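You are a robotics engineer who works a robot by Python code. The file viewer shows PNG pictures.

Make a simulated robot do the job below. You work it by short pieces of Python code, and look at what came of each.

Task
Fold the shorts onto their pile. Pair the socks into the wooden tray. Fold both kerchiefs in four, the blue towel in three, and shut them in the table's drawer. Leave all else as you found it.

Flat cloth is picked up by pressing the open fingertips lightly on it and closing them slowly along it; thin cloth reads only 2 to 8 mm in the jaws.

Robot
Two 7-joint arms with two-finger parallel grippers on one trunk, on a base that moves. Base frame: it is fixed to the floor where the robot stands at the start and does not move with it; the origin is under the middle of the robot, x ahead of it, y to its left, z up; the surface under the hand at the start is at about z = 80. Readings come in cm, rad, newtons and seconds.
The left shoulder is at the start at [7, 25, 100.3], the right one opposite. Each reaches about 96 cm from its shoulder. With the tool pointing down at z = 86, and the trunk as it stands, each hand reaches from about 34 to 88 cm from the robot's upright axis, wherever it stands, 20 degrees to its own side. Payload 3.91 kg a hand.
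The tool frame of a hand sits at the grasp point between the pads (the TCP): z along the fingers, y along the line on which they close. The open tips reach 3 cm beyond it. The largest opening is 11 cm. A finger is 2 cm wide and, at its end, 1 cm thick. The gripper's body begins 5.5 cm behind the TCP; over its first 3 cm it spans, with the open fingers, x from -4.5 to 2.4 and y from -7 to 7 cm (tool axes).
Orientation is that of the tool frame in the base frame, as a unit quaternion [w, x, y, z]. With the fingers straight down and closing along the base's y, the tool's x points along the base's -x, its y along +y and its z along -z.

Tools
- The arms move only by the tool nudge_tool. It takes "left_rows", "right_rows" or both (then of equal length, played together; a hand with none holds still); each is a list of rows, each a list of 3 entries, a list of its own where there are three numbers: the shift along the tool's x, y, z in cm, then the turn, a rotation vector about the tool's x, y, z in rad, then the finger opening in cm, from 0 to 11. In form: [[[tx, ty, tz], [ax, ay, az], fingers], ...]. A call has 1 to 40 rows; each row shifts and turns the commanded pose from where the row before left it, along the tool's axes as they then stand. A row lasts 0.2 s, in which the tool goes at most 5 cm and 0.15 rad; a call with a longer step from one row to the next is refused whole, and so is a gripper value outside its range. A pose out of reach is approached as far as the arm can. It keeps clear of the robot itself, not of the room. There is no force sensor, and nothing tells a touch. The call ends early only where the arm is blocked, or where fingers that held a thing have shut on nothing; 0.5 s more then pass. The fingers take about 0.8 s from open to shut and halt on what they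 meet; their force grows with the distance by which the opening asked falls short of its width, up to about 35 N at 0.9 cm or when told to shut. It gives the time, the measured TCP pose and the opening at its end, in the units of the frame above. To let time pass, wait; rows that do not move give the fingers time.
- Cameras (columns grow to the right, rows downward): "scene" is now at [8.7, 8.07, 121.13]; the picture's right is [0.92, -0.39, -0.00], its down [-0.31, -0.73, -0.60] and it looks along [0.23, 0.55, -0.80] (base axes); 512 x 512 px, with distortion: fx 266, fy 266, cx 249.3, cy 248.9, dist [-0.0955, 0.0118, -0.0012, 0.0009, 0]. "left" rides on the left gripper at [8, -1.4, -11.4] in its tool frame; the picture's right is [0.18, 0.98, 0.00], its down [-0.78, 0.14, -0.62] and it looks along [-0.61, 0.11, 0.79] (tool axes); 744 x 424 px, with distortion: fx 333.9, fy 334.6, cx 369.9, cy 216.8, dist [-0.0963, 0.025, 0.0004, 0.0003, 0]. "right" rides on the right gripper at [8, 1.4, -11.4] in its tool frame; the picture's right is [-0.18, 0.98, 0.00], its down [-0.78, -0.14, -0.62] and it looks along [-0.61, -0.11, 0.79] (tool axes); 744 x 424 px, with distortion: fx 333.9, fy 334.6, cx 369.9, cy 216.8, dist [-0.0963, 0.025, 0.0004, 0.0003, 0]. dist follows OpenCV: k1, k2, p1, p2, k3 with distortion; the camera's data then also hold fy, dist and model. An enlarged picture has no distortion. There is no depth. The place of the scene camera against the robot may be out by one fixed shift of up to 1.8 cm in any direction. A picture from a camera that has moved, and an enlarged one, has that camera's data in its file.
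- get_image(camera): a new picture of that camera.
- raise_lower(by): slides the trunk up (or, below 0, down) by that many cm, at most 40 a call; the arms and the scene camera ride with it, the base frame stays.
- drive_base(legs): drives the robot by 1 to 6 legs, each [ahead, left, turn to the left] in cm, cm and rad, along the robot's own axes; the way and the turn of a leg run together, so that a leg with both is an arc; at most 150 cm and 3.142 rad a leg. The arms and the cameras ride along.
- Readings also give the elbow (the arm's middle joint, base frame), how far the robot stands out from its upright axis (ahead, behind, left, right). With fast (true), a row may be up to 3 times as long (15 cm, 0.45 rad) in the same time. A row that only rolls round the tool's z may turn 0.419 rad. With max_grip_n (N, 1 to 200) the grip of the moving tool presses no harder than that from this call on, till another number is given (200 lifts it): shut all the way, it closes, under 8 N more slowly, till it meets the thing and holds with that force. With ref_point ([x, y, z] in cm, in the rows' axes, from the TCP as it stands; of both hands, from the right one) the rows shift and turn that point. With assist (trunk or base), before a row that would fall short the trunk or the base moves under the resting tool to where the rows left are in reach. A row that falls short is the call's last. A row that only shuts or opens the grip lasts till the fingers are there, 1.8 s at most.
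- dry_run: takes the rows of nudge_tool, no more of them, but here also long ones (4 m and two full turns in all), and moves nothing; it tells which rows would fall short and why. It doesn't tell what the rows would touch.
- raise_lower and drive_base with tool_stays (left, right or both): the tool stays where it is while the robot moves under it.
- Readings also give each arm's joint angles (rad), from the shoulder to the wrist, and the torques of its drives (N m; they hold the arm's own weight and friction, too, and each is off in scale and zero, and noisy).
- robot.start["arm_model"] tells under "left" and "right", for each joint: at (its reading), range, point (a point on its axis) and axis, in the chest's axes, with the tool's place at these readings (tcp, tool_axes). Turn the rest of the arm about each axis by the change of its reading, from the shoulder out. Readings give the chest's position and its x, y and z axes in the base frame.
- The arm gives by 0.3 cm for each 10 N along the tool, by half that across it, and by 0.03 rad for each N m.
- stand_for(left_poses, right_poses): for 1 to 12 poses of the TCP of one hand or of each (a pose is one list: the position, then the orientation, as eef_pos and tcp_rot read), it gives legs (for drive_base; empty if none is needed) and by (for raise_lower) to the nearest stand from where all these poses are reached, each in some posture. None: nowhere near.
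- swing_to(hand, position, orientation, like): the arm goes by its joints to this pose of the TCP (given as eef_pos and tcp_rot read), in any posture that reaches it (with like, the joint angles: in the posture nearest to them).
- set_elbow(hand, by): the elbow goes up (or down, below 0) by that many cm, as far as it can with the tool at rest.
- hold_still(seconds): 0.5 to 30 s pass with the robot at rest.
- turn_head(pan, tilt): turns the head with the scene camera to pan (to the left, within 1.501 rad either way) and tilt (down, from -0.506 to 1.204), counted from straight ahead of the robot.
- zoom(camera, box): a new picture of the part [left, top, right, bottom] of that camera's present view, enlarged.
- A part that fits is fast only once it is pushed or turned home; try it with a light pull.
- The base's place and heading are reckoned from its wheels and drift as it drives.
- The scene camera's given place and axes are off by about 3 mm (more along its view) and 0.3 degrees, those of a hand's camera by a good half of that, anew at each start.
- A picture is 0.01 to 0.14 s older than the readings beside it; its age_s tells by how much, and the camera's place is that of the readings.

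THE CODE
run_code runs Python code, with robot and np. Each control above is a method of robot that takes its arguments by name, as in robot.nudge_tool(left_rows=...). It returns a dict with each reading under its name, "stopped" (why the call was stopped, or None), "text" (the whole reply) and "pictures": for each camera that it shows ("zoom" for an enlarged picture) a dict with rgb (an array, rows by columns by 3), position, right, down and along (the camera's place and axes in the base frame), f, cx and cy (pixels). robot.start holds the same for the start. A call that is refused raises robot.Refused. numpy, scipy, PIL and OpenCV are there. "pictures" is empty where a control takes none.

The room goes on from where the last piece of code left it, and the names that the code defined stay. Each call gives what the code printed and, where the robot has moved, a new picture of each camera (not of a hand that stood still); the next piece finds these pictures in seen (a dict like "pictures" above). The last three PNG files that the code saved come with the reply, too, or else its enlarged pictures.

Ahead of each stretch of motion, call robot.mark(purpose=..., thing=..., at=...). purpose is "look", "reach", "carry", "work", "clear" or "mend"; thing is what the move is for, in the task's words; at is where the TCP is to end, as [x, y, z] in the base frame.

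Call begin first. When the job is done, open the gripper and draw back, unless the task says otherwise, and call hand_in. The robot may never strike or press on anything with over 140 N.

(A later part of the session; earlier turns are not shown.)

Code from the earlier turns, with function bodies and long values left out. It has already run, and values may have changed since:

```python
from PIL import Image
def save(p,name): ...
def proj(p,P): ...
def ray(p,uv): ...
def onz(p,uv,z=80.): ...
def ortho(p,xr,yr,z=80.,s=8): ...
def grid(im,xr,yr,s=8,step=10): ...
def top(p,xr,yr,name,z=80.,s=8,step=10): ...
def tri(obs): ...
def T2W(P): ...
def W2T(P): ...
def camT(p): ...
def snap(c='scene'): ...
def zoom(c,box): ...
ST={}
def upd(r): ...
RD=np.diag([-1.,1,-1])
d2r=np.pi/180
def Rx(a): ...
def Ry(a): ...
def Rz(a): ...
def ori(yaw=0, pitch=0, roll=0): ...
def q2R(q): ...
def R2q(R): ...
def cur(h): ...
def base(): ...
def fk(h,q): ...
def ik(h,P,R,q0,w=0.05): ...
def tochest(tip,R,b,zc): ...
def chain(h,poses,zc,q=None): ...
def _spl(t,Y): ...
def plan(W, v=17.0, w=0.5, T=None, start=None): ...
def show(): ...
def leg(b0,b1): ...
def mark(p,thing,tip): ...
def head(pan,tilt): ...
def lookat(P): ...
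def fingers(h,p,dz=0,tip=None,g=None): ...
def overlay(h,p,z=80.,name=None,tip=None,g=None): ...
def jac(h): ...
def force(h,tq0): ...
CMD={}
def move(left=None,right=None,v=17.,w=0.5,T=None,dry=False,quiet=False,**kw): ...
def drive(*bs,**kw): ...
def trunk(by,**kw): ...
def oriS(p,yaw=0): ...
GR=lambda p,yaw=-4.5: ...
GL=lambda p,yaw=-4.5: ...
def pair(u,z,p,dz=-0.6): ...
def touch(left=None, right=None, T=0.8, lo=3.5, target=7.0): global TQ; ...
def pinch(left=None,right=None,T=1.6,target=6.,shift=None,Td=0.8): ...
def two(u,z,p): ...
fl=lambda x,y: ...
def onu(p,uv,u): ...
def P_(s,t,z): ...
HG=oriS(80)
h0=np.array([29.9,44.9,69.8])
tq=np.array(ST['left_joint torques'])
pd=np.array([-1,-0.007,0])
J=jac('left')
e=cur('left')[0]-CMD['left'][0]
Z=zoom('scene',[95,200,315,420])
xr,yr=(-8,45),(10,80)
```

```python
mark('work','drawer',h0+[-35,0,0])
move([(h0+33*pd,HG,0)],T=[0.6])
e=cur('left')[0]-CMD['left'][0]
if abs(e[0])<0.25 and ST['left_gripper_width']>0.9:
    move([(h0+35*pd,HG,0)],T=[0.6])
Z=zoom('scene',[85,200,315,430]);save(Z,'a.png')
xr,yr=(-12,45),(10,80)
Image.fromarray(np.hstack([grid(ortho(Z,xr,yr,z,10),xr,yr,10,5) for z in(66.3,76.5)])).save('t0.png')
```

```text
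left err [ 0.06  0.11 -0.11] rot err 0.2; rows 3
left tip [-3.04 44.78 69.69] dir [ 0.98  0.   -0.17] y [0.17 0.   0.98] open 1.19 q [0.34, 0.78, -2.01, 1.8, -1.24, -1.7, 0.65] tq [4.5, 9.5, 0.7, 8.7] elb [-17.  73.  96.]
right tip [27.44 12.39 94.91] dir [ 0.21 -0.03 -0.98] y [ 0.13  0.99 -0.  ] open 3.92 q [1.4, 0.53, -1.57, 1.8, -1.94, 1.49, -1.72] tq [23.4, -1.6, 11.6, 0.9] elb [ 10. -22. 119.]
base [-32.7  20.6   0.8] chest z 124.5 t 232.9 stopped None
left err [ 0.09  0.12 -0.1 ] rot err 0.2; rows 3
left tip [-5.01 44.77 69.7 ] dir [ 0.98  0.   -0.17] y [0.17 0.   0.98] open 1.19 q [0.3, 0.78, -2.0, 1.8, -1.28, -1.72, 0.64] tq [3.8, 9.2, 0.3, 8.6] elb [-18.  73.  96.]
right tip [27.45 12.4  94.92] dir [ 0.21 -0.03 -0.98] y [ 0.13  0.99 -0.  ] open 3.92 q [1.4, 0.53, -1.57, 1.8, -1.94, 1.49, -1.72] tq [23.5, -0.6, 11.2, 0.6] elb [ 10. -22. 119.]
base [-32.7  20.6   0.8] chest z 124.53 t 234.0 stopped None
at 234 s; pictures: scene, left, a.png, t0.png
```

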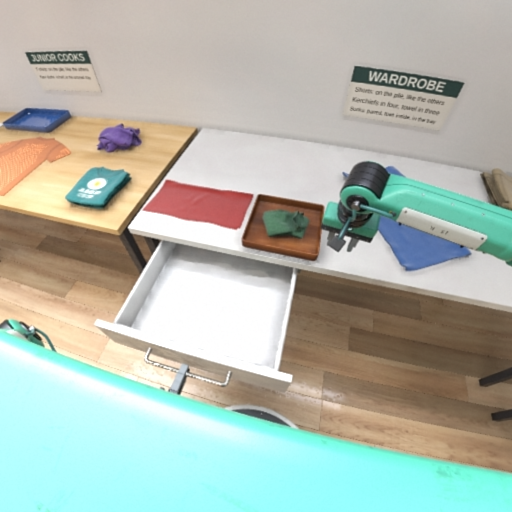

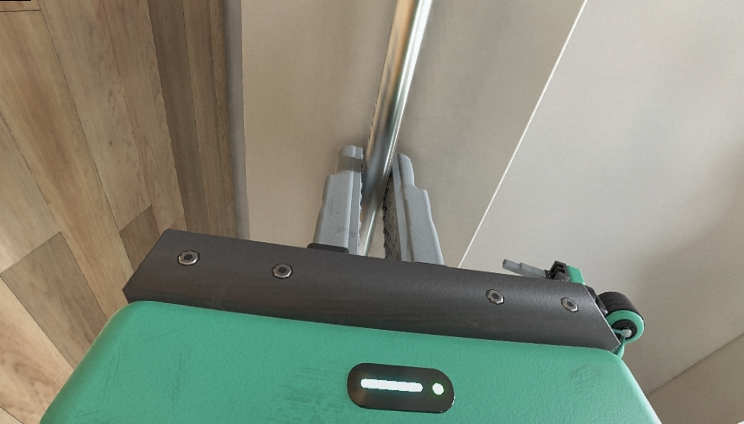

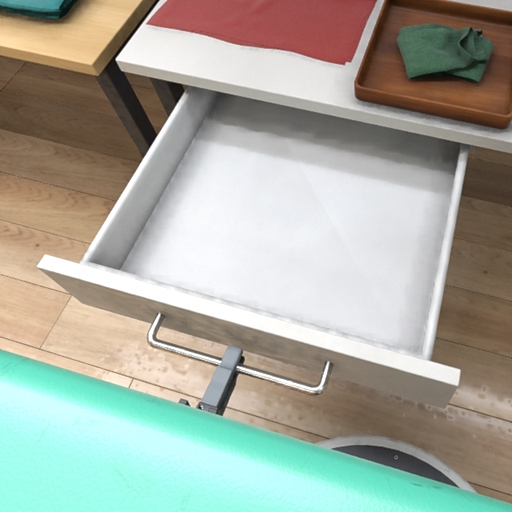

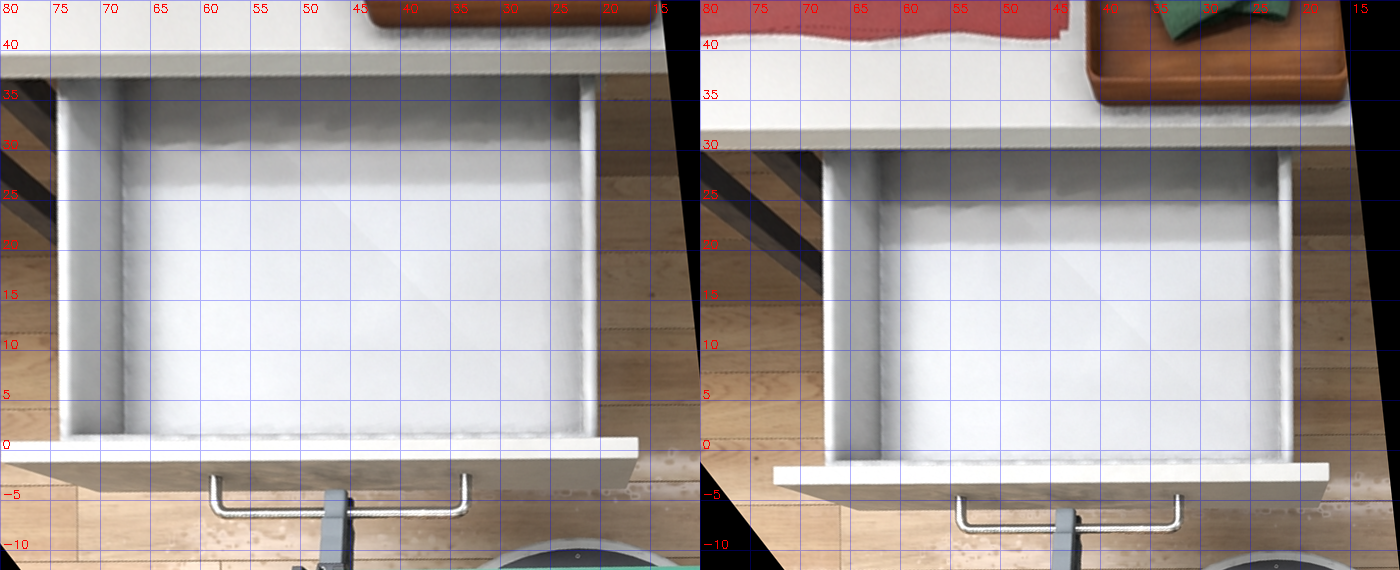

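```python
mark('clear','drawer',(22,35,92))
p=CMD['left'][0]
move([(p,HG,4)],T=[0.2],max_grip_n=200,quiet=True)
L=[(p+[-4.2,0,0.9],HG,4),((-7.5,44.5,81),oriS(58,8),4),((6,41,89),Rz(25)@Ry(-20)@Rx(5)@oriS(10),4),((22,34,92),ori(-29,12),4)]
if move(L,None,dry=True,w=0.6):
    move(L,None,w=0.6)
    mark('reach','red kerchief',(31,63,92))
    drive((-11,26,30))
    Z=zoom('scene',[150,150,350,350]);top(Z,(28,64),(34,82),'t0.png',80.2,16,5)
```

```text
dry 18 left hand would fall short: row 7, 8, 9, 10, 11, 12, 13, 14, 15 (row 7: joint 4 at its end (1 is at the shoulder); short by 0.9 cm and 0.035 rad; another posture of the arm reaches the last pose; with assist the robot looks for a place from which the rows are in reach)
at 235 s; pictures: scene, left
```

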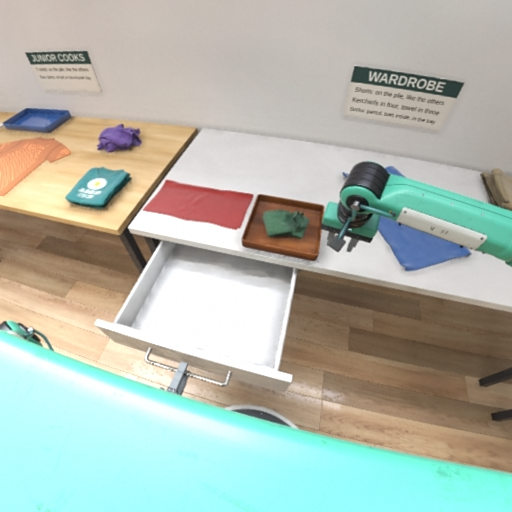

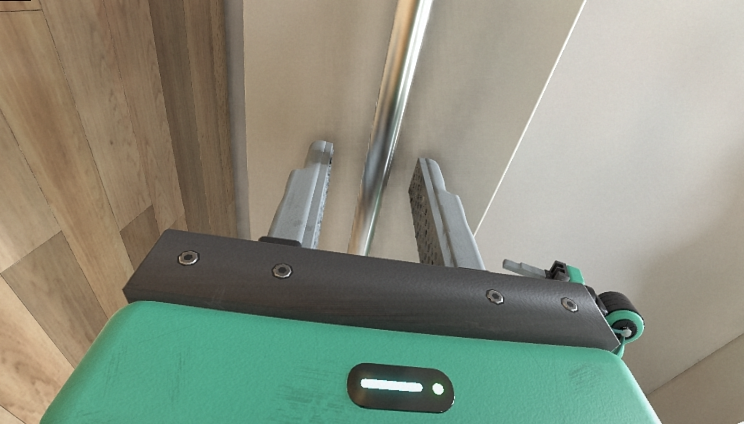

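```python
L=[(p+[-4.2,0,0.9],HG,4),((-8.5,44,83),oriS(80,3),4),((9,41,86.5),oriS(58,14),4),((22,34,92),ori(-29,12),4)]
if move(L,None,dry=True,w=0.6):
    move(L,None,w=0.6)
    mark('reach','red kerchief',(31,63,92))
    drive((-11,26,30))
    Z=zoom('scene',[150,150,350,350]);top(Z,(28,64),(34,82),'t0.png',80.2,16,5)
```

```text
dry 22 every row is in reach
left err [-0.04  0.01 -0.15] rot err 0.4; rows 22
left tip [21.96 34.01 91.85] dir [ 0.18 -0.1  -0.98] y [0.49 0.87 0.  ] open 3.99 q [0.76, 0.53, -0.87, 1.98, 0.86, -1.8, 0.51] tq [21.8, 4.2, 8.6, 5.6] elb [ -1.  65. 100.]
right tip [27.41 12.33 94.91] dir [ 0.21 -0.03 -0.98] y [ 0.13  0.99 -0.  ] open 3.92 q [1.4, 0.53, -1.57, 1.8, -1.94, 1.49, -1.71] tq [24.3, -0.8, 11.0, 0.9] elb [ 10. -22. 119.]
base [-32.7  20.6   0.8] chest z 124.52 t 240.1 stopped None
left tip [30.26 63.98 91.74] dir [ 0.2   0.   -0.98] y [0. 1. 0.] open 3.99 q [0.76, 0.53, -0.87, 1.99, 0.86, -1.81, 0.51] tq [20.5, 3.1, 8.0, 6.3] elb [ -5.  80. 100.]
right tip [45.53 47.65 94.81] dir [ 0.19  0.07 -0.98] y [-0.37  0.93 -0.  ] open 3.92 q [1.41, 0.53, -1.57, 1.81, -1.94, 1.5, -1.71] tq [24.3, 0.7, 11.6, 0.9] elb [ 47.   9. 119.]
base [-10.8  26.2  30. ] chest z 124.53 t 241.8 stopped None
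at 242 s; pictures: scene, right, left, t0.png
```

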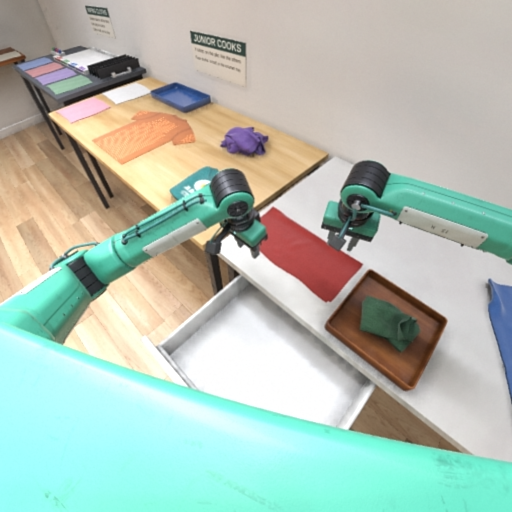

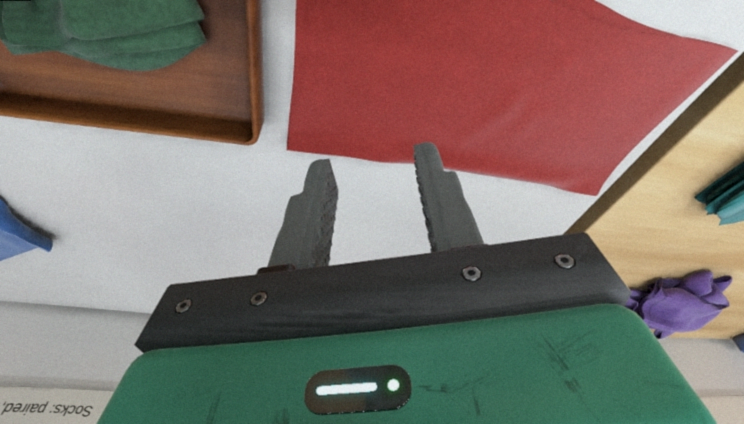

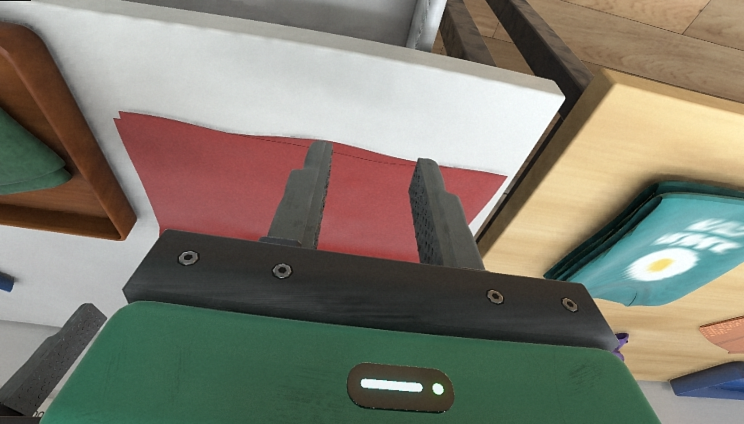

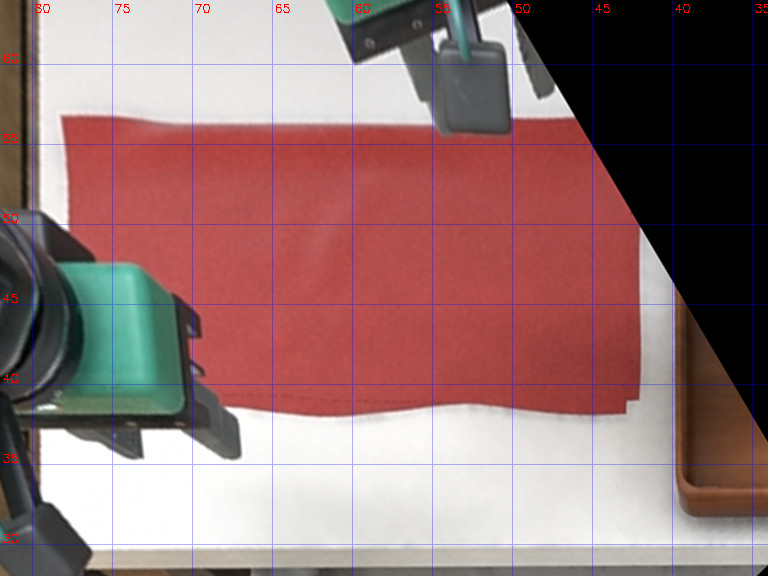

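```python
Lc=snap('left');Rc=snap('right')
nl=onz(Lc,[(120,112),(114,119),(506,176),(340,144)],80.05);fr=onz(Rc,[(287,150),(598,195),(400,163)],80.3);print(nl.round(1),fr.round(1))
vl=(0.5*(nl[0,1]+nl[1,1])+nl[2,1]-0.4)/2; vr=(fr[0,1]+fr[1,1])/2;print(vl,vr)
KL=ori(0,12);KR=ori(0,0)
L=[((38.9,vl,82.6),KL,4)];R=[((55,vr,82.8),KR,4)]
mark('reach','red kerchief',(38.9,vl,80))
if move(L,R,dry=True,v=12): move(L,R,v=12)
ZL=zoom('left',[270,70,490,200]);Lc=snap('left');Rc=snap('right')
xr,yr=(34,46),(52,68)
a_=grid(ortho(ZL,xr,yr,80.05,45),xr,yr,45,1)
xr=(50,62);b_=grid(ortho(Rc,xr,yr,80.3,45),xr,yr,45,1)
Image.fromarray(np.hstack([a_,b_])).save('t0.png');save(ZL,'a.png')
```

```text
[[38.3 42.7 80. ]
 [39.1 41.8 80. ]
 [38.9 78.6 80. ]
 [38.3 62.3 80. ]] [[57.2 42.  80.3]
 [57.2 79.6 80.3]
 [56.9 53.7 80.3]]
60.208245157726694 60.76659905444589
dry 9 every row is in reach
left err [-0.07 -0.2   0.05] rot err 0.4; right err [-0.16  0.09  0.22] rot err 0.4; rows 9
left tip [38.83 60.   82.65] dir [ 0.21 -0.   -0.98] y [0.01 1.   0.  ] open 3.99 q [0.76, 0.33, -0.98, 1.63, 0.71, -1.61, 0.44] tq [23.3, 0.9, 7.9, 6.7] elb [ 1. 75. 97.]
right tip [54.84 60.86 83.02] dir [ 0.    0.01 -1.  ] y [-0.    1.    0.01] open 3.92 q [1.27, 0.05, -1.52, 0.75, -1.8, 1.37, -1.91] tq [29.5, -2.7, 7.8, 0.2] elb [ 41.  27. 113.]
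base [-10.8  26.2  29.9] chest z 124.53 t 244.7 stopped None
at 245 s; pictures: scene, right, left, t0.png, a.png
```

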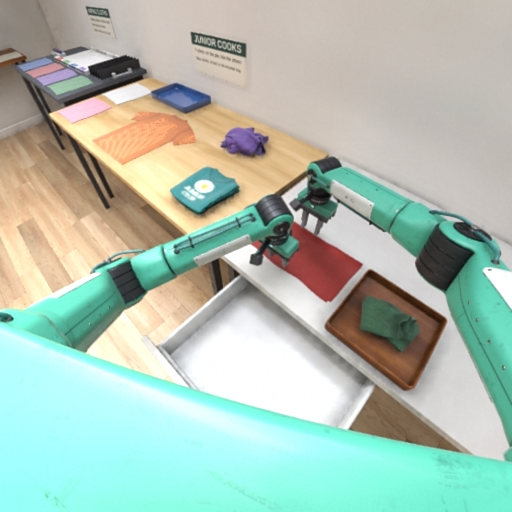

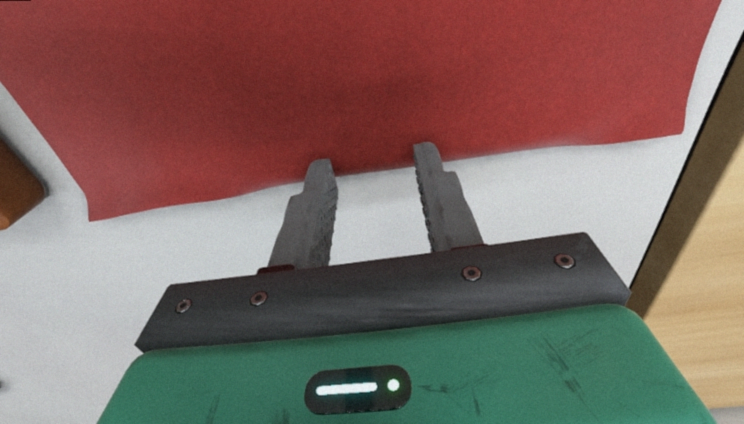

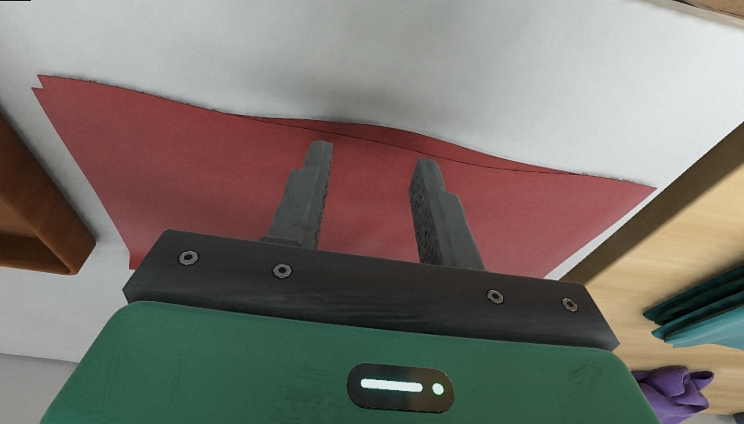

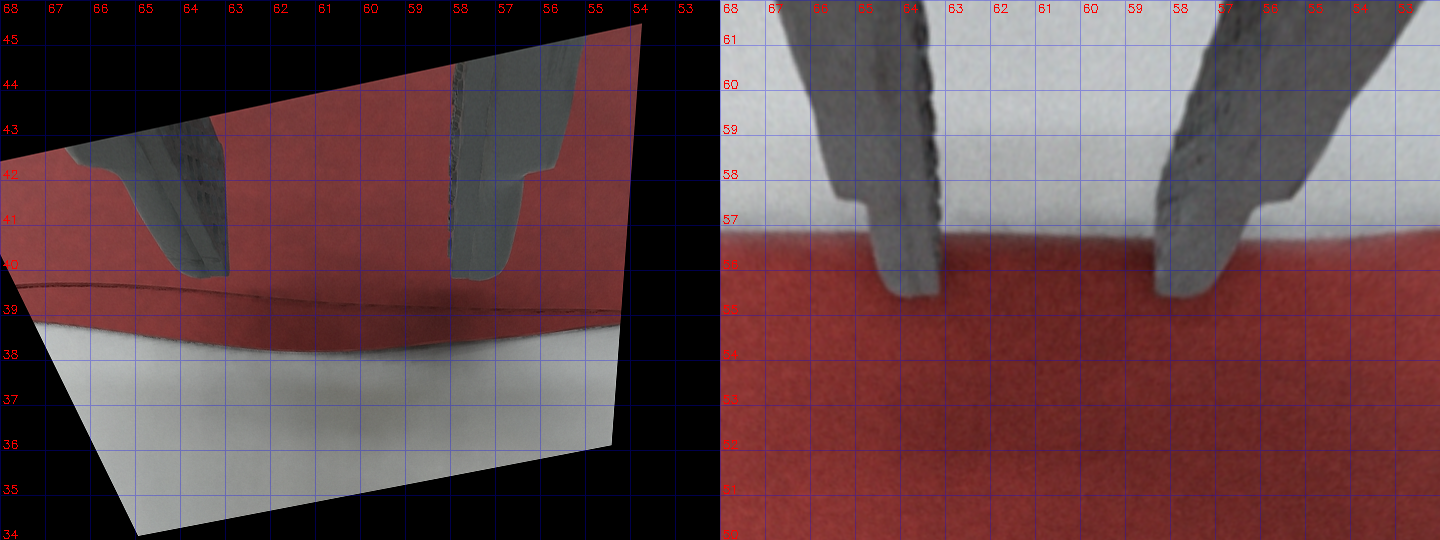

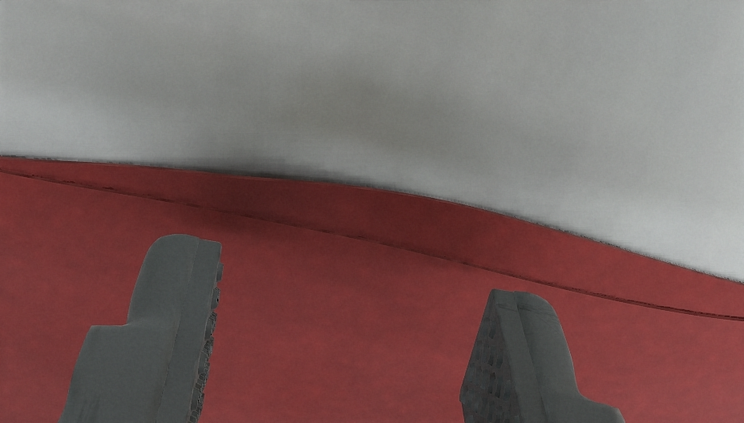

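```python
nl=onz(Lc,[(38,75),(32,88),(657,187)],80.05);fr=onz(Rc,[(88,221),(683,133)],80.5);print(nl.round(1),fr.round(1))
vl=(0.5*(nl[0,1]+nl[1,1])+nl[2,1]-0.4)/2; vr=fr[:,1].mean();print(vl,vr)
def resync():
    for h in list(CMD): p,R,g=cur(h); CMD[h]=(p,R,CMD[h][2])
resync()
KL=ori(0,13)
pinch(((39.6,vl,79.97),KL,4.2),((55.3,vr,80.05),KR,4.2))
ZL=zoom('left',[270,70,490,200]);save(ZL,'a.png')
```

```text
[[38.2 42.5 80. ]
 [39.1 41.7 80. ]
 [38.8 78.5 80. ]] [[56.8 40.8 80.5]
 [57.1 78.7 80.5]]
60.10723562914032 59.76644524937371
touch F {'left': 6.0, 'right': 6.6} z {'left': np.float64(80.33), 'right': np.float64(80.36)} give {'left': np.float64(0.36), 'right': np.float64(0.31)}
left err [0.08 0.04 0.28] rot err 0.6; right err [ 0.02 -0.03  0.28] rot err 0.1; rows 11
left tip [39.68 60.14 80.33] dir [ 0.23  0.   -0.97] y [-0.  1.  0.] open 0.24 q [0.74, 0.32, -1.0, 1.58, 0.67, -1.54, 0.43] tq [20.3, 2.2, 6.3, 5.6] elb [ 0. 74. 97.]
right tip [55.32 59.73 80.33] dir [-0. -0. -1.] y [ 0.  1. -0.] open 0.21 q [1.24, 0.04, -1.54, 0.7, -1.8, 1.33, -1.94] tq [24.9, -1.3, 5.3, 0.4] elb [ 40.  27. 112.]
base [-10.8  26.2  29.9] chest z 124.54 t 264.4 stopped None
F [5.4, 7.3]
at 264 s; pictures: scene, right, left, a.png
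```

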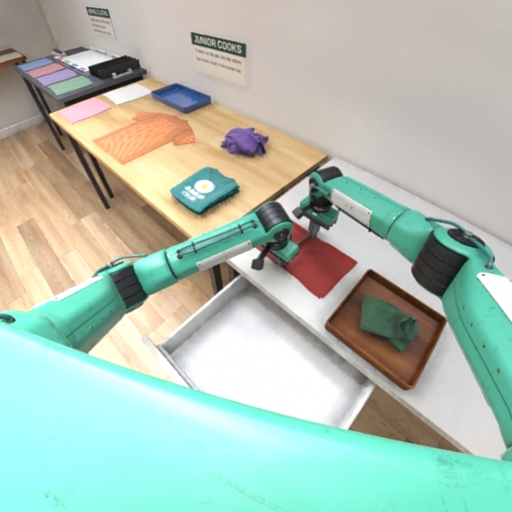

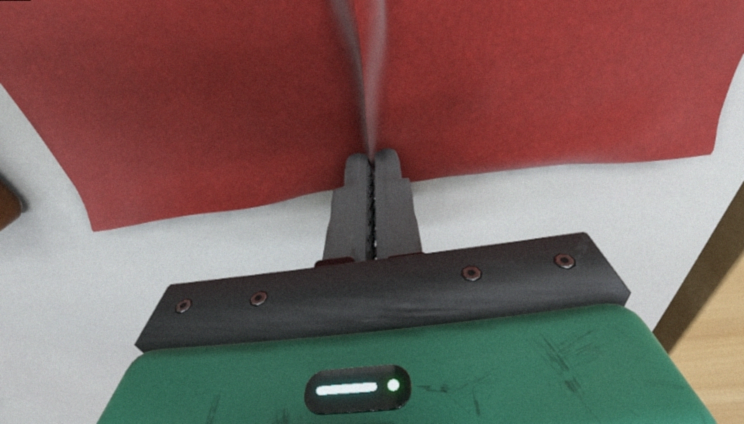

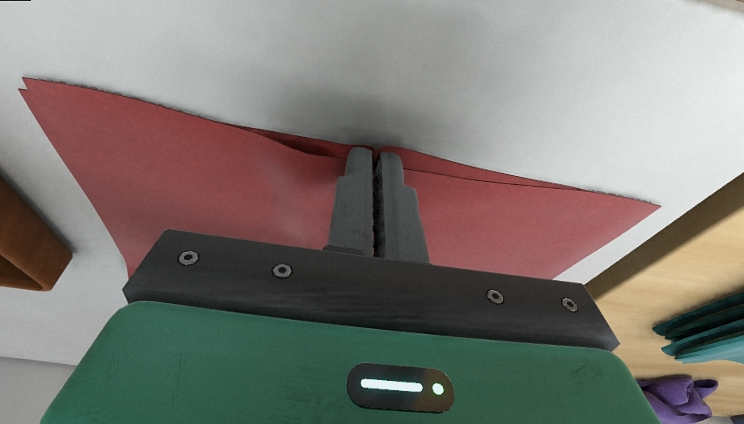

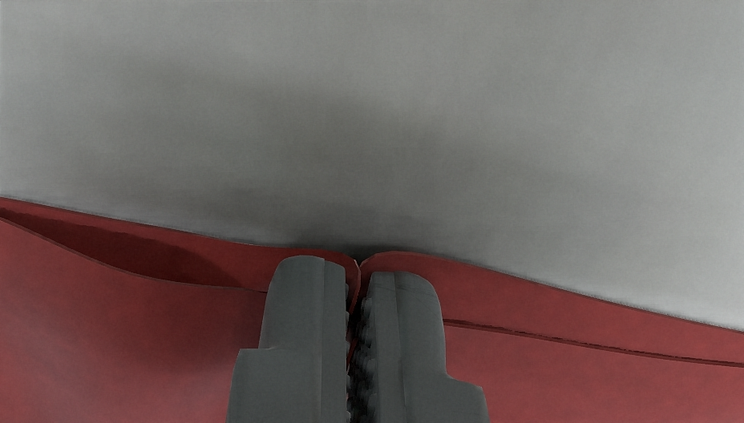

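```python
def form(c,psi,z,sep,ll,lr,p=0,dz=0.05):
    # two hands on a ridge; psi: yaw of the pair (0: right hand ahead of left); ll/lr: outward lean; p: lean along the closing axis
    d=np.array([np.cos(psi*d2r),np.sin(psi*d2r),0]);c=np.array([c[0],c[1],z],float)
    return (c-d*sep/2,Rz(psi)@Rx(p)@Ry(-ll)@RD,0),(c+d*sep/2+[0,0,dz],Rz(psi)@Rx(p)@Ry(lr)@RD,0)
W=[form((47.4,59.9),-1,88,15.8,13,0),form((46,59.9),-3,97.5,15.8,12,3),form((43.5,61),-45,99,15.8,10,7),form((41,62.5),-90,99,15.8,7,10,p=10)]
print(W[-1][0][1][:,2])
L=[w[0] for w in W];R=[w[1] for w in W]
mark('work','red kerchief',(41,70,99))
if move(L,R,dry=True,v=12,w=0.55): move(L,R,v=12,w=0.55)
```

```text
[ 0.17235383 -0.12186934 -0.97746715]
dry 22 every row is in reach
left err [-0.04 -0.01  0.1 ] rot err 0.4; right err [0.   0.02 0.07] rot err 0.4; rows 22
left tip [40.96 70.39 99.1 ] dir [ 0.18 -0.12 -0.98] y [0.98 0.01 0.18] open 0.24 q [1.17, 0.51, -1.05, 1.53, 1.24, -1.64, -1.21] tq [27.5, 2.8, 9.9, 3.7] elb [  3.  83. 111.]
right tip [41.   54.62 99.12] dir [ 0.17  0.17 -0.97] y [0.99 0.   0.17] open 0.21 q [1.35, 0.38, -1.4, 1.76, -1.97, 1.58, 0.27] tq [24.7, -0.9, 10.9, 1.9] elb [ 46.  15. 116.]
base [-10.8  26.2  29.9] chest z 124.46 t 269.2 stopped None
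at 269 s; pictures: scene, right, left
```

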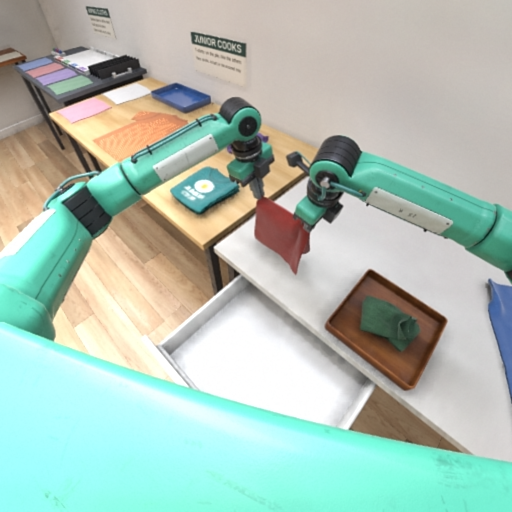

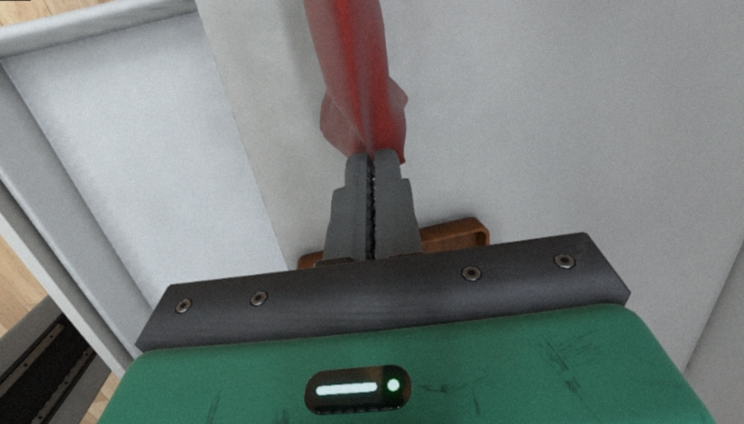

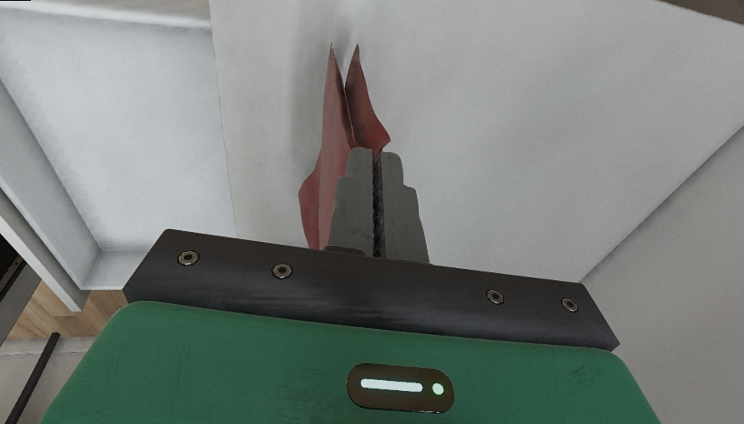

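```python
b=base();mark('carry','red kerchief',(27,63.5,99))
drive((b[0]-14,b[1]-6.5,b[2]))
Lc=snap('left');Rc=snap('right');S=snap()
xr,yr=(-8,36),(16,76)
Image.fromarray(np.vstack([np.hstack([grid(ortho(c,xr,yr,z,8),xr,yr,8,5) for c in(Lc,Rc,S)]) for z in(66.3,74.7,80)])).save('t0.png')
```

```text
left tip [27.32 64.16 99.03] dir [ 0.18 -0.12 -0.98] y [0.98 0.01 0.18] open 0.24 q [1.17, 0.51, -1.05, 1.53, 1.24, -1.64, -1.21] tq [27.7, 2.9, 10.1, 3.4] elb [-11.  77. 111.]
right tip [27.41 48.43 99.04] dir [ 0.16  0.17 -0.97] y [0.99 0.   0.17] open 0.21 q [1.35, 0.38, -1.4, 1.76, -1.97, 1.58, 0.27] tq [24.0, -0.8, 11.1, 1.7] elb [ 32.   9. 116.]
base [-24.8  19.6  29.6] chest z 124.47 t 271.8 stopped None
at 273 s; pictures: scene, right, left, t0.png
```

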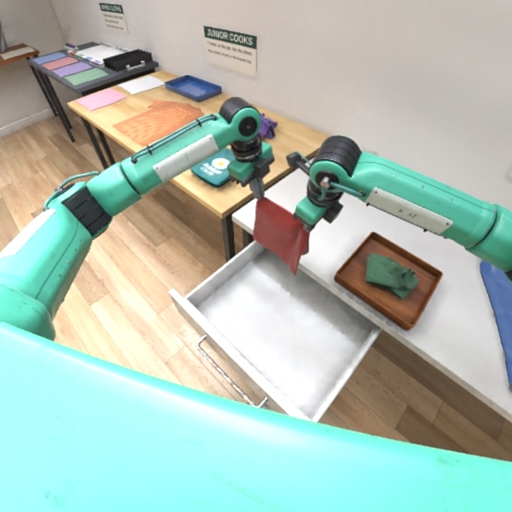

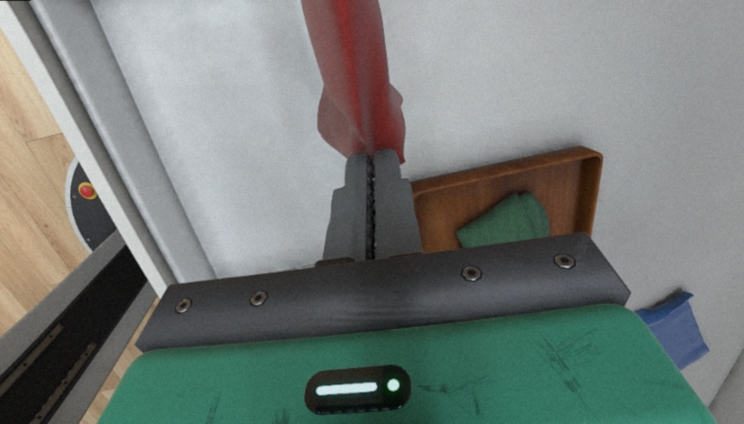

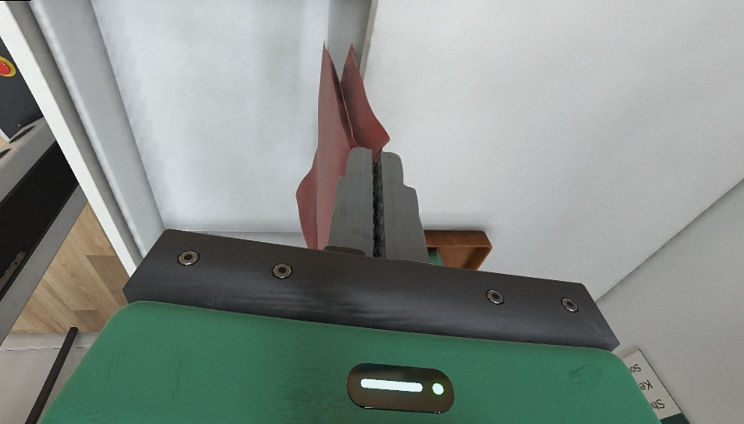

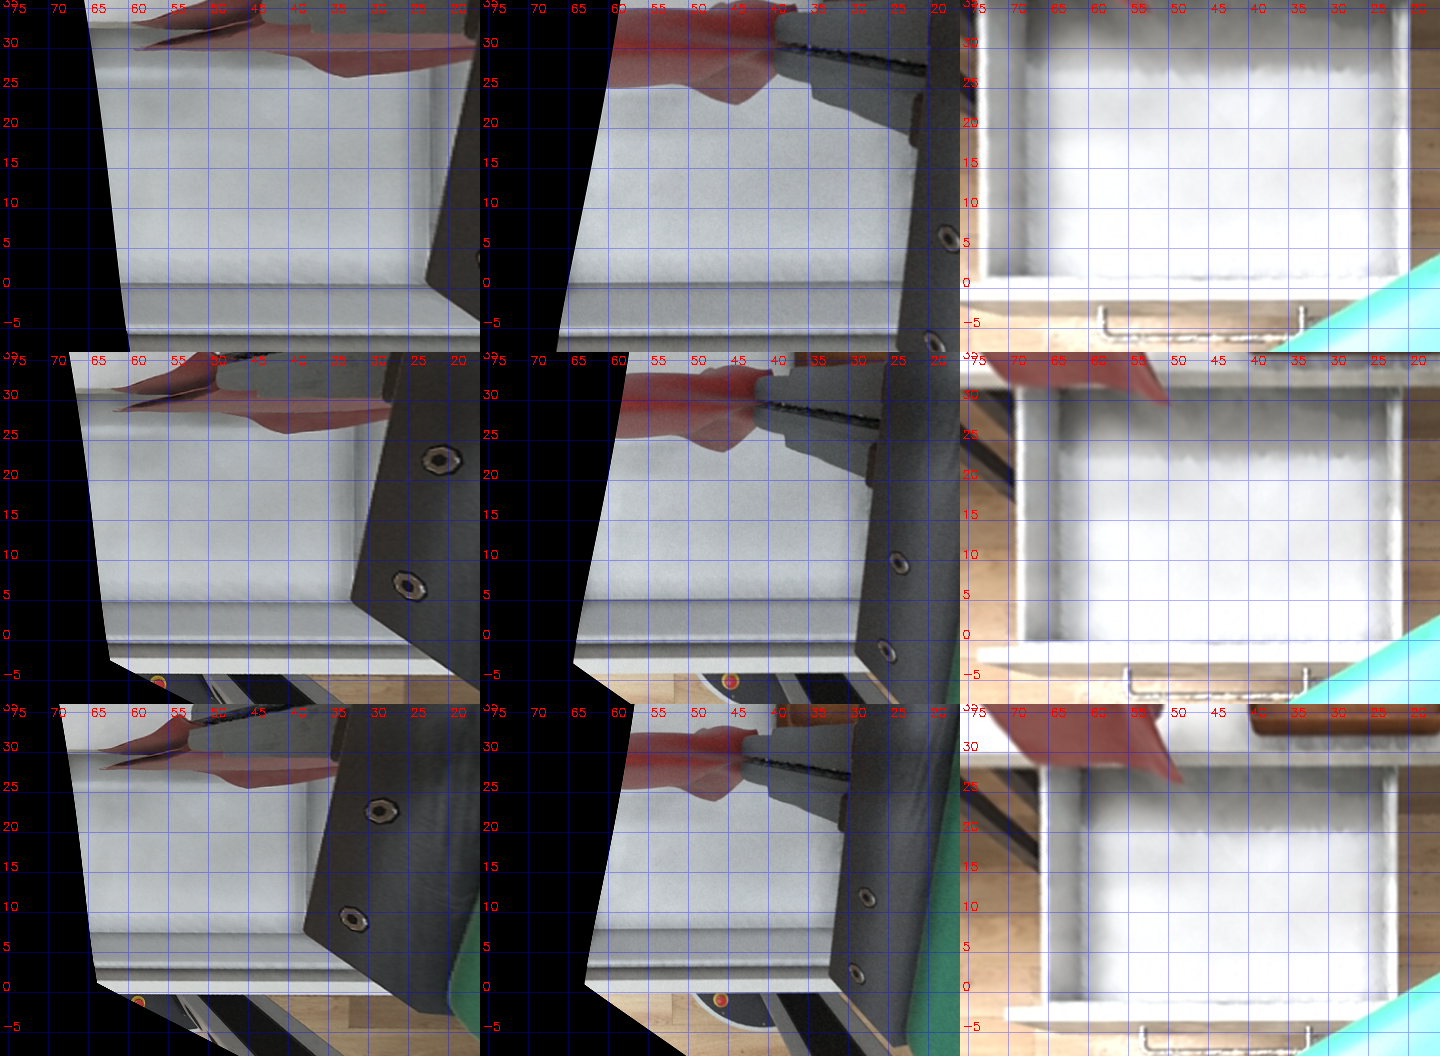

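```python
vc=56.0
W=[form((28.0,vc),-90,90,15.8,4,12,p=20),form((28.2,vc),-90,82.6,15.8,3,13,p=25),form((22,vc),-90,76.3,15.8,3,13,p=25),form((15.2,vc),-90,70,15.8,3,13,p=25),form((11.8,vc),-90,67.7,15.8,3,13,p=25)]
L=[w[0] for w in W];R=[w[1] for w in W]
mark('carry','red kerchief',L[-1][0])
if move(L,R,dry=True,v=10): move(L,R,v=10)
```

```text
dry 20 every row is in reach
left err [-0.07 -0.02  0.  ] rot err 0.2; right err [-0.04  0.   -0.03] rot err 0.2; rows 20
left tip [11.73 63.88 67.7 ] dir [ 0.42 -0.05 -0.91] y [0.91 0.   0.42] open 0.24 q [0.53, 0.79, -1.18, 1.72, 0.68, -0.87, -1.14] tq [18.0, 11.0, 8.8, 5.7] elb [-31.  76.  99.]
right tip [11.76 48.1  67.72] dir [ 0.41  0.22 -0.88] y [0.91 0.   0.42] open 0.21 q [0.96, 0.11, -1.94, 1.61, -2.74, 1.36, 0.77] tq [18.0, -3.2, 8.6, 4.0] elb [ 23.  15. 101.]
base [-24.8  19.6  29.6] chest z 124.39 t 278.2 stopped None
at 278 s; pictures: scene, right, left
```

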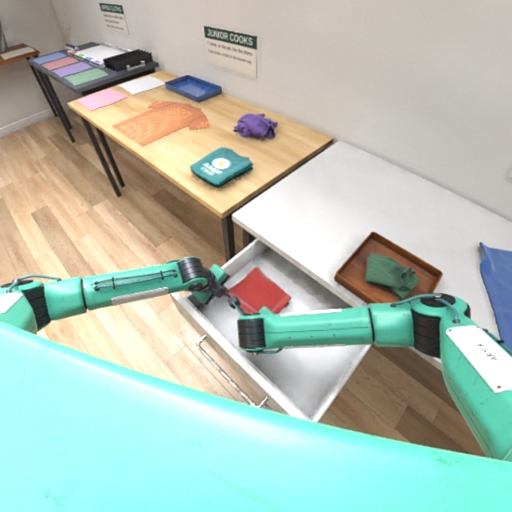

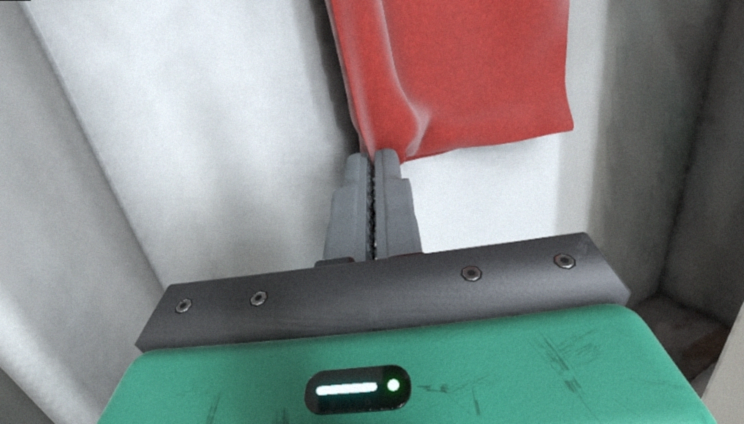

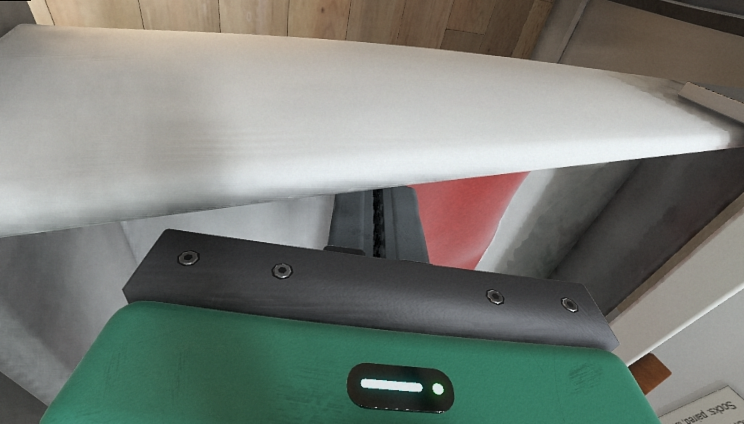

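```python
mark('clear','red kerchief',(18,60,92))
pl,Rl,_=CMD['left'];pr,Rr,_=CMD['right']
L=[(pl,Rl,1.6),(pl+[-0.8,-0.2,2.6],Rl,1.8),(pl+[1.5,-0.5,14],oriS(15),3),((19,61,92),oriS(5,20),4)]
R=[(pr,Rr,1.6),(pr+[-0.8,-0.5,2.6],Rr,1.8),(pr+[2,-4,14],Rx(8)@oriS(15),3),((27,33,92),oriS(5,20),4)]
T=[0.5,0.5,0.9,1.1]
if move(L,R,dry=True,T=T): move(L,R,T=T)
Z=zoom('scene',[190,230,340,380]);save(Z,'a.png');top(Z,(-2,34),(36,72),'t0.png',66.6,18,5);
```

```text
dry 16 every row is in reach
left err [ 0.   -0.08  0.05] rot err 0.3; right err [-0.08 -0.17 -0.04] rot err 0.1; rows 16
left tip [19.   60.92 92.05] dir [ 0.08  0.03 -1.  ] y [0.94 0.34 0.09] open 3.95 q [0.98, 0.56, -1.06, 1.8, 1.03, -1.77, -0.71] tq [23.6, 3.9, 9.4, 4.5] elb [-15.  77. 106.]
right tip [26.92 32.83 91.96] dir [ 0.08  0.03 -1.  ] y [0.94 0.34 0.09] open 3.99 q [1.36, 0.7, -1.61, 2.01, -1.88, 1.48, -0.07] tq [20.7, 1.2, 10.2, 1.3] elb [ 33.  -4. 118.]
base [-24.8  19.6  29.6] chest z 124.45 t 287.2 stopped None
at 287 s; pictures: scene, right, left, a.png, t0.png
```

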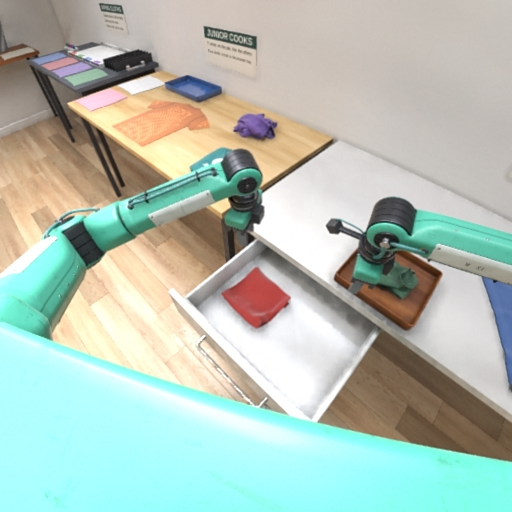

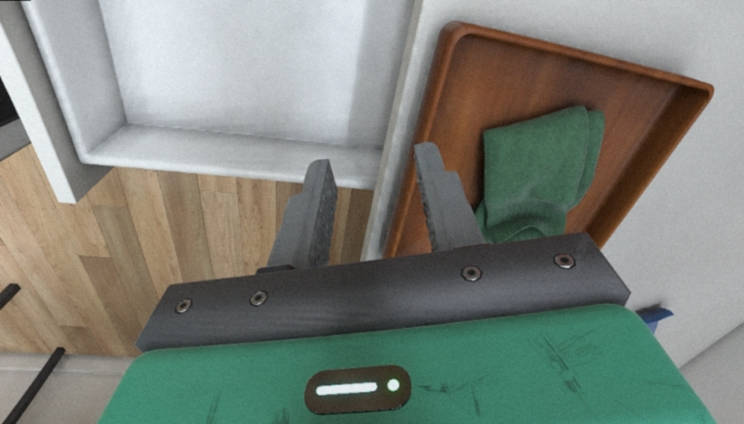

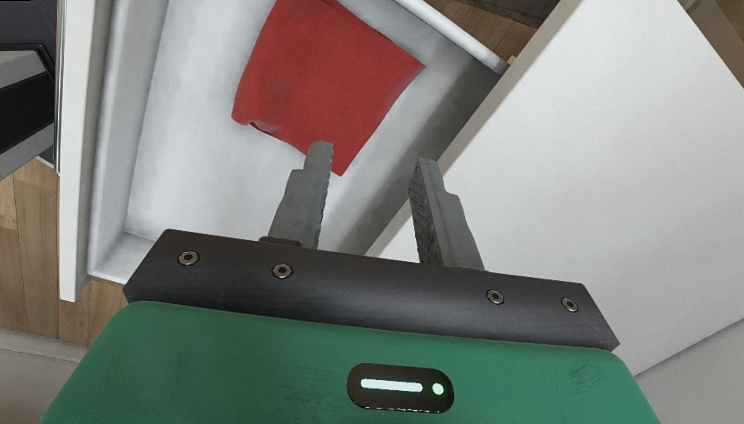

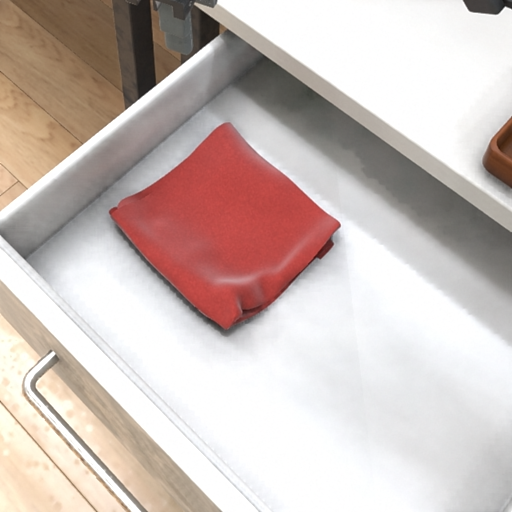

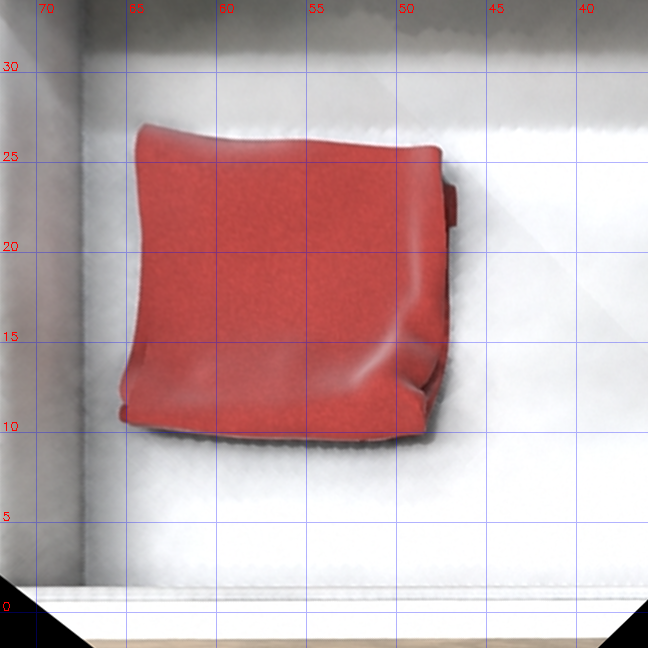

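```python
ZL=zoom('left',[200,0,480,190]);save(ZL,'a.png')
Z2=zoom('scene',[215,258,300,335]);save(Z2,'b.png')
```

```text
at 287 s; pictures: a.png, b.png
```

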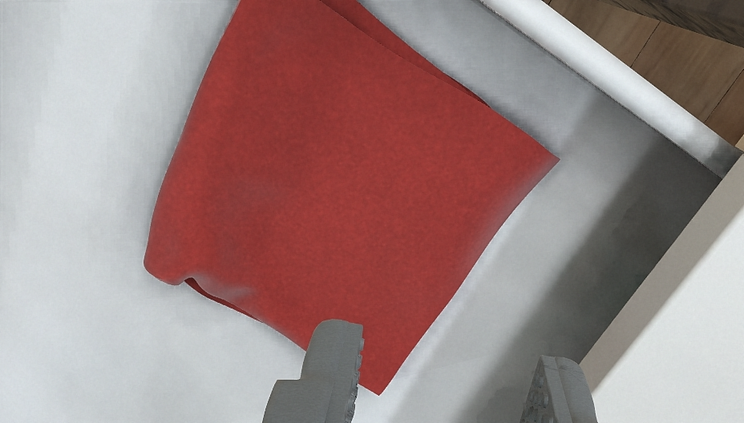

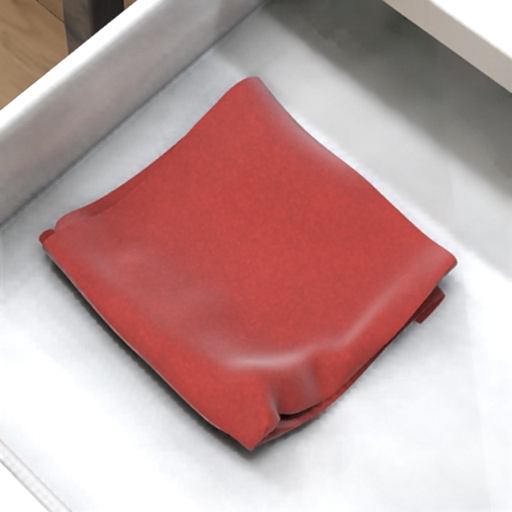

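```python
mark('reach','yellow kerchief',(46,-62,92))
drive((-6,-60,0))
head(-0.2,0.9)
S=snap(); top(S,(20,102),(-105,-30),'t0.png',80.1,10,5);
```

```text
left tip [ 52.65 -42.82  92.04] dir [ 0.09 -0.01 -1.  ] y [ 0.98 -0.17  0.09] open 3.95 q [0.98, 0.56, -1.06, 1.8, 1.03, -1.77, -0.71] tq [24.1, 3.0, 9.4, 4.6] elb [ 31. -12. 106.]
right tip [ 45.54 -71.14  91.92] dir [ 0.09 -0.02 -1.  ] y [ 0.98 -0.17  0.09] open 3.99 q [1.36, 0.7, -1.61, 2.01, -1.88, 1.48, -0.07] tq [21.2, -0.2, 10.3, 2.0] elb [  32. -106.  118.]
base [ -5.6 -56.6  -0.2] chest z 124.47 t 292.0 stopped None
at 293 s; pictures: scene, right, left, t0.png
```

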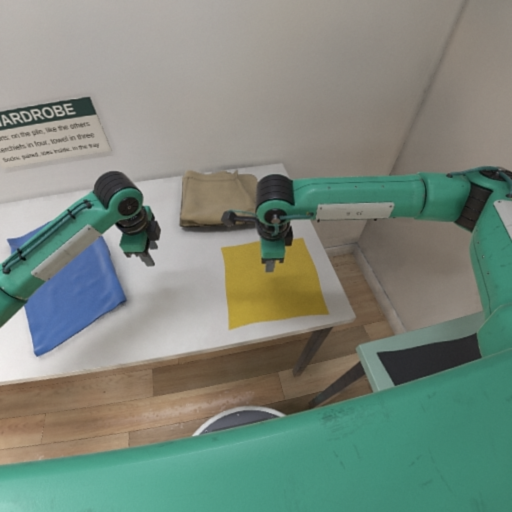

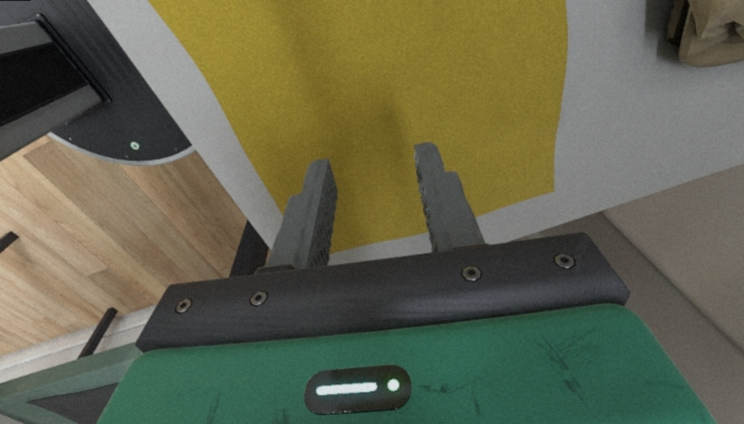

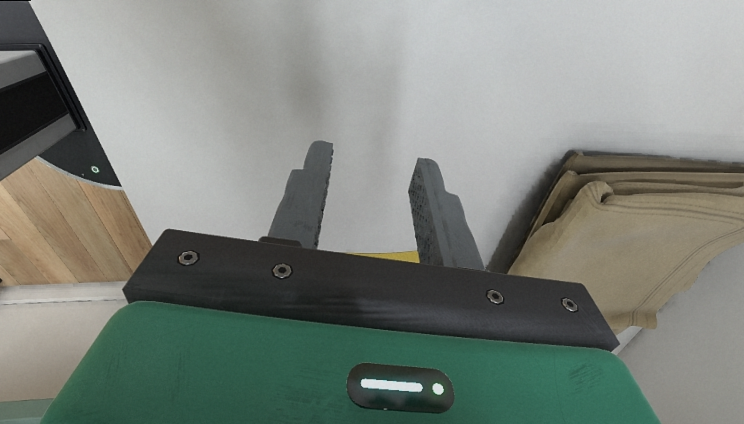

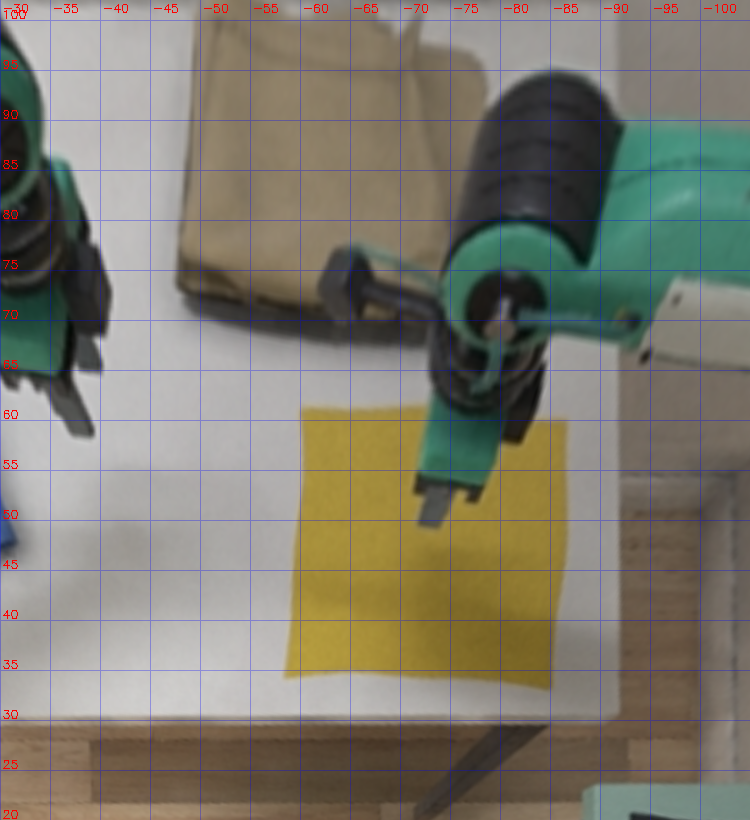

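```python
GY=oriS(0,-2.8)
L=[((47.9,-61.5,83.5),GY,4)];R=[((47.0,-84.8,83.5),GY,4)]
mark('reach','yellow kerchief',(47.9,-61.5,80))
if move(L,R,dry=True,v=14): move(L,R,v=14)
Lc=snap('left');Rc=snap('right')
xr,yr=(28,66),(-92,-54)
Image.fromarray(np.hstack([grid(ortho(c,xr,yr,z,18),xr,yr,18,2) for c,z in((Lc,80.0),(Rc,80.2))])).save('t0.png')
```

```text
dry 8 every row is in reach
left err [0.07 0.02 0.05] rot err 0.3; right err [ 0.04 -0.09  0.04] rot err 0.3; rows 8
left tip [ 47.97 -61.48  83.55] dir [ 0.  0. -1.] y [ 1.   -0.05  0.  ] open 3.95 q [0.9, 0.15, -1.2, 1.54, 0.88, -1.75, -0.42] tq [24.0, -2.3, 8.7, 6.4] elb [ 33. -28. 100.]
right tip [ 47.04 -84.89  83.54] dir [ 0.  0. -1.] y [ 1.   -0.05  0.  ] open 3.99 q [1.24, 0.94, -1.66, 1.87, -1.87, 1.3, -0.55] tq [19.1, 2.8, 10.4, 2.0] elb [  25. -113.  116.]
base [ -5.6 -56.6  -0.2] chest z 124.47 t 296.0 stopped None
at 296 s; pictures: scene, right, left, t0.png
```

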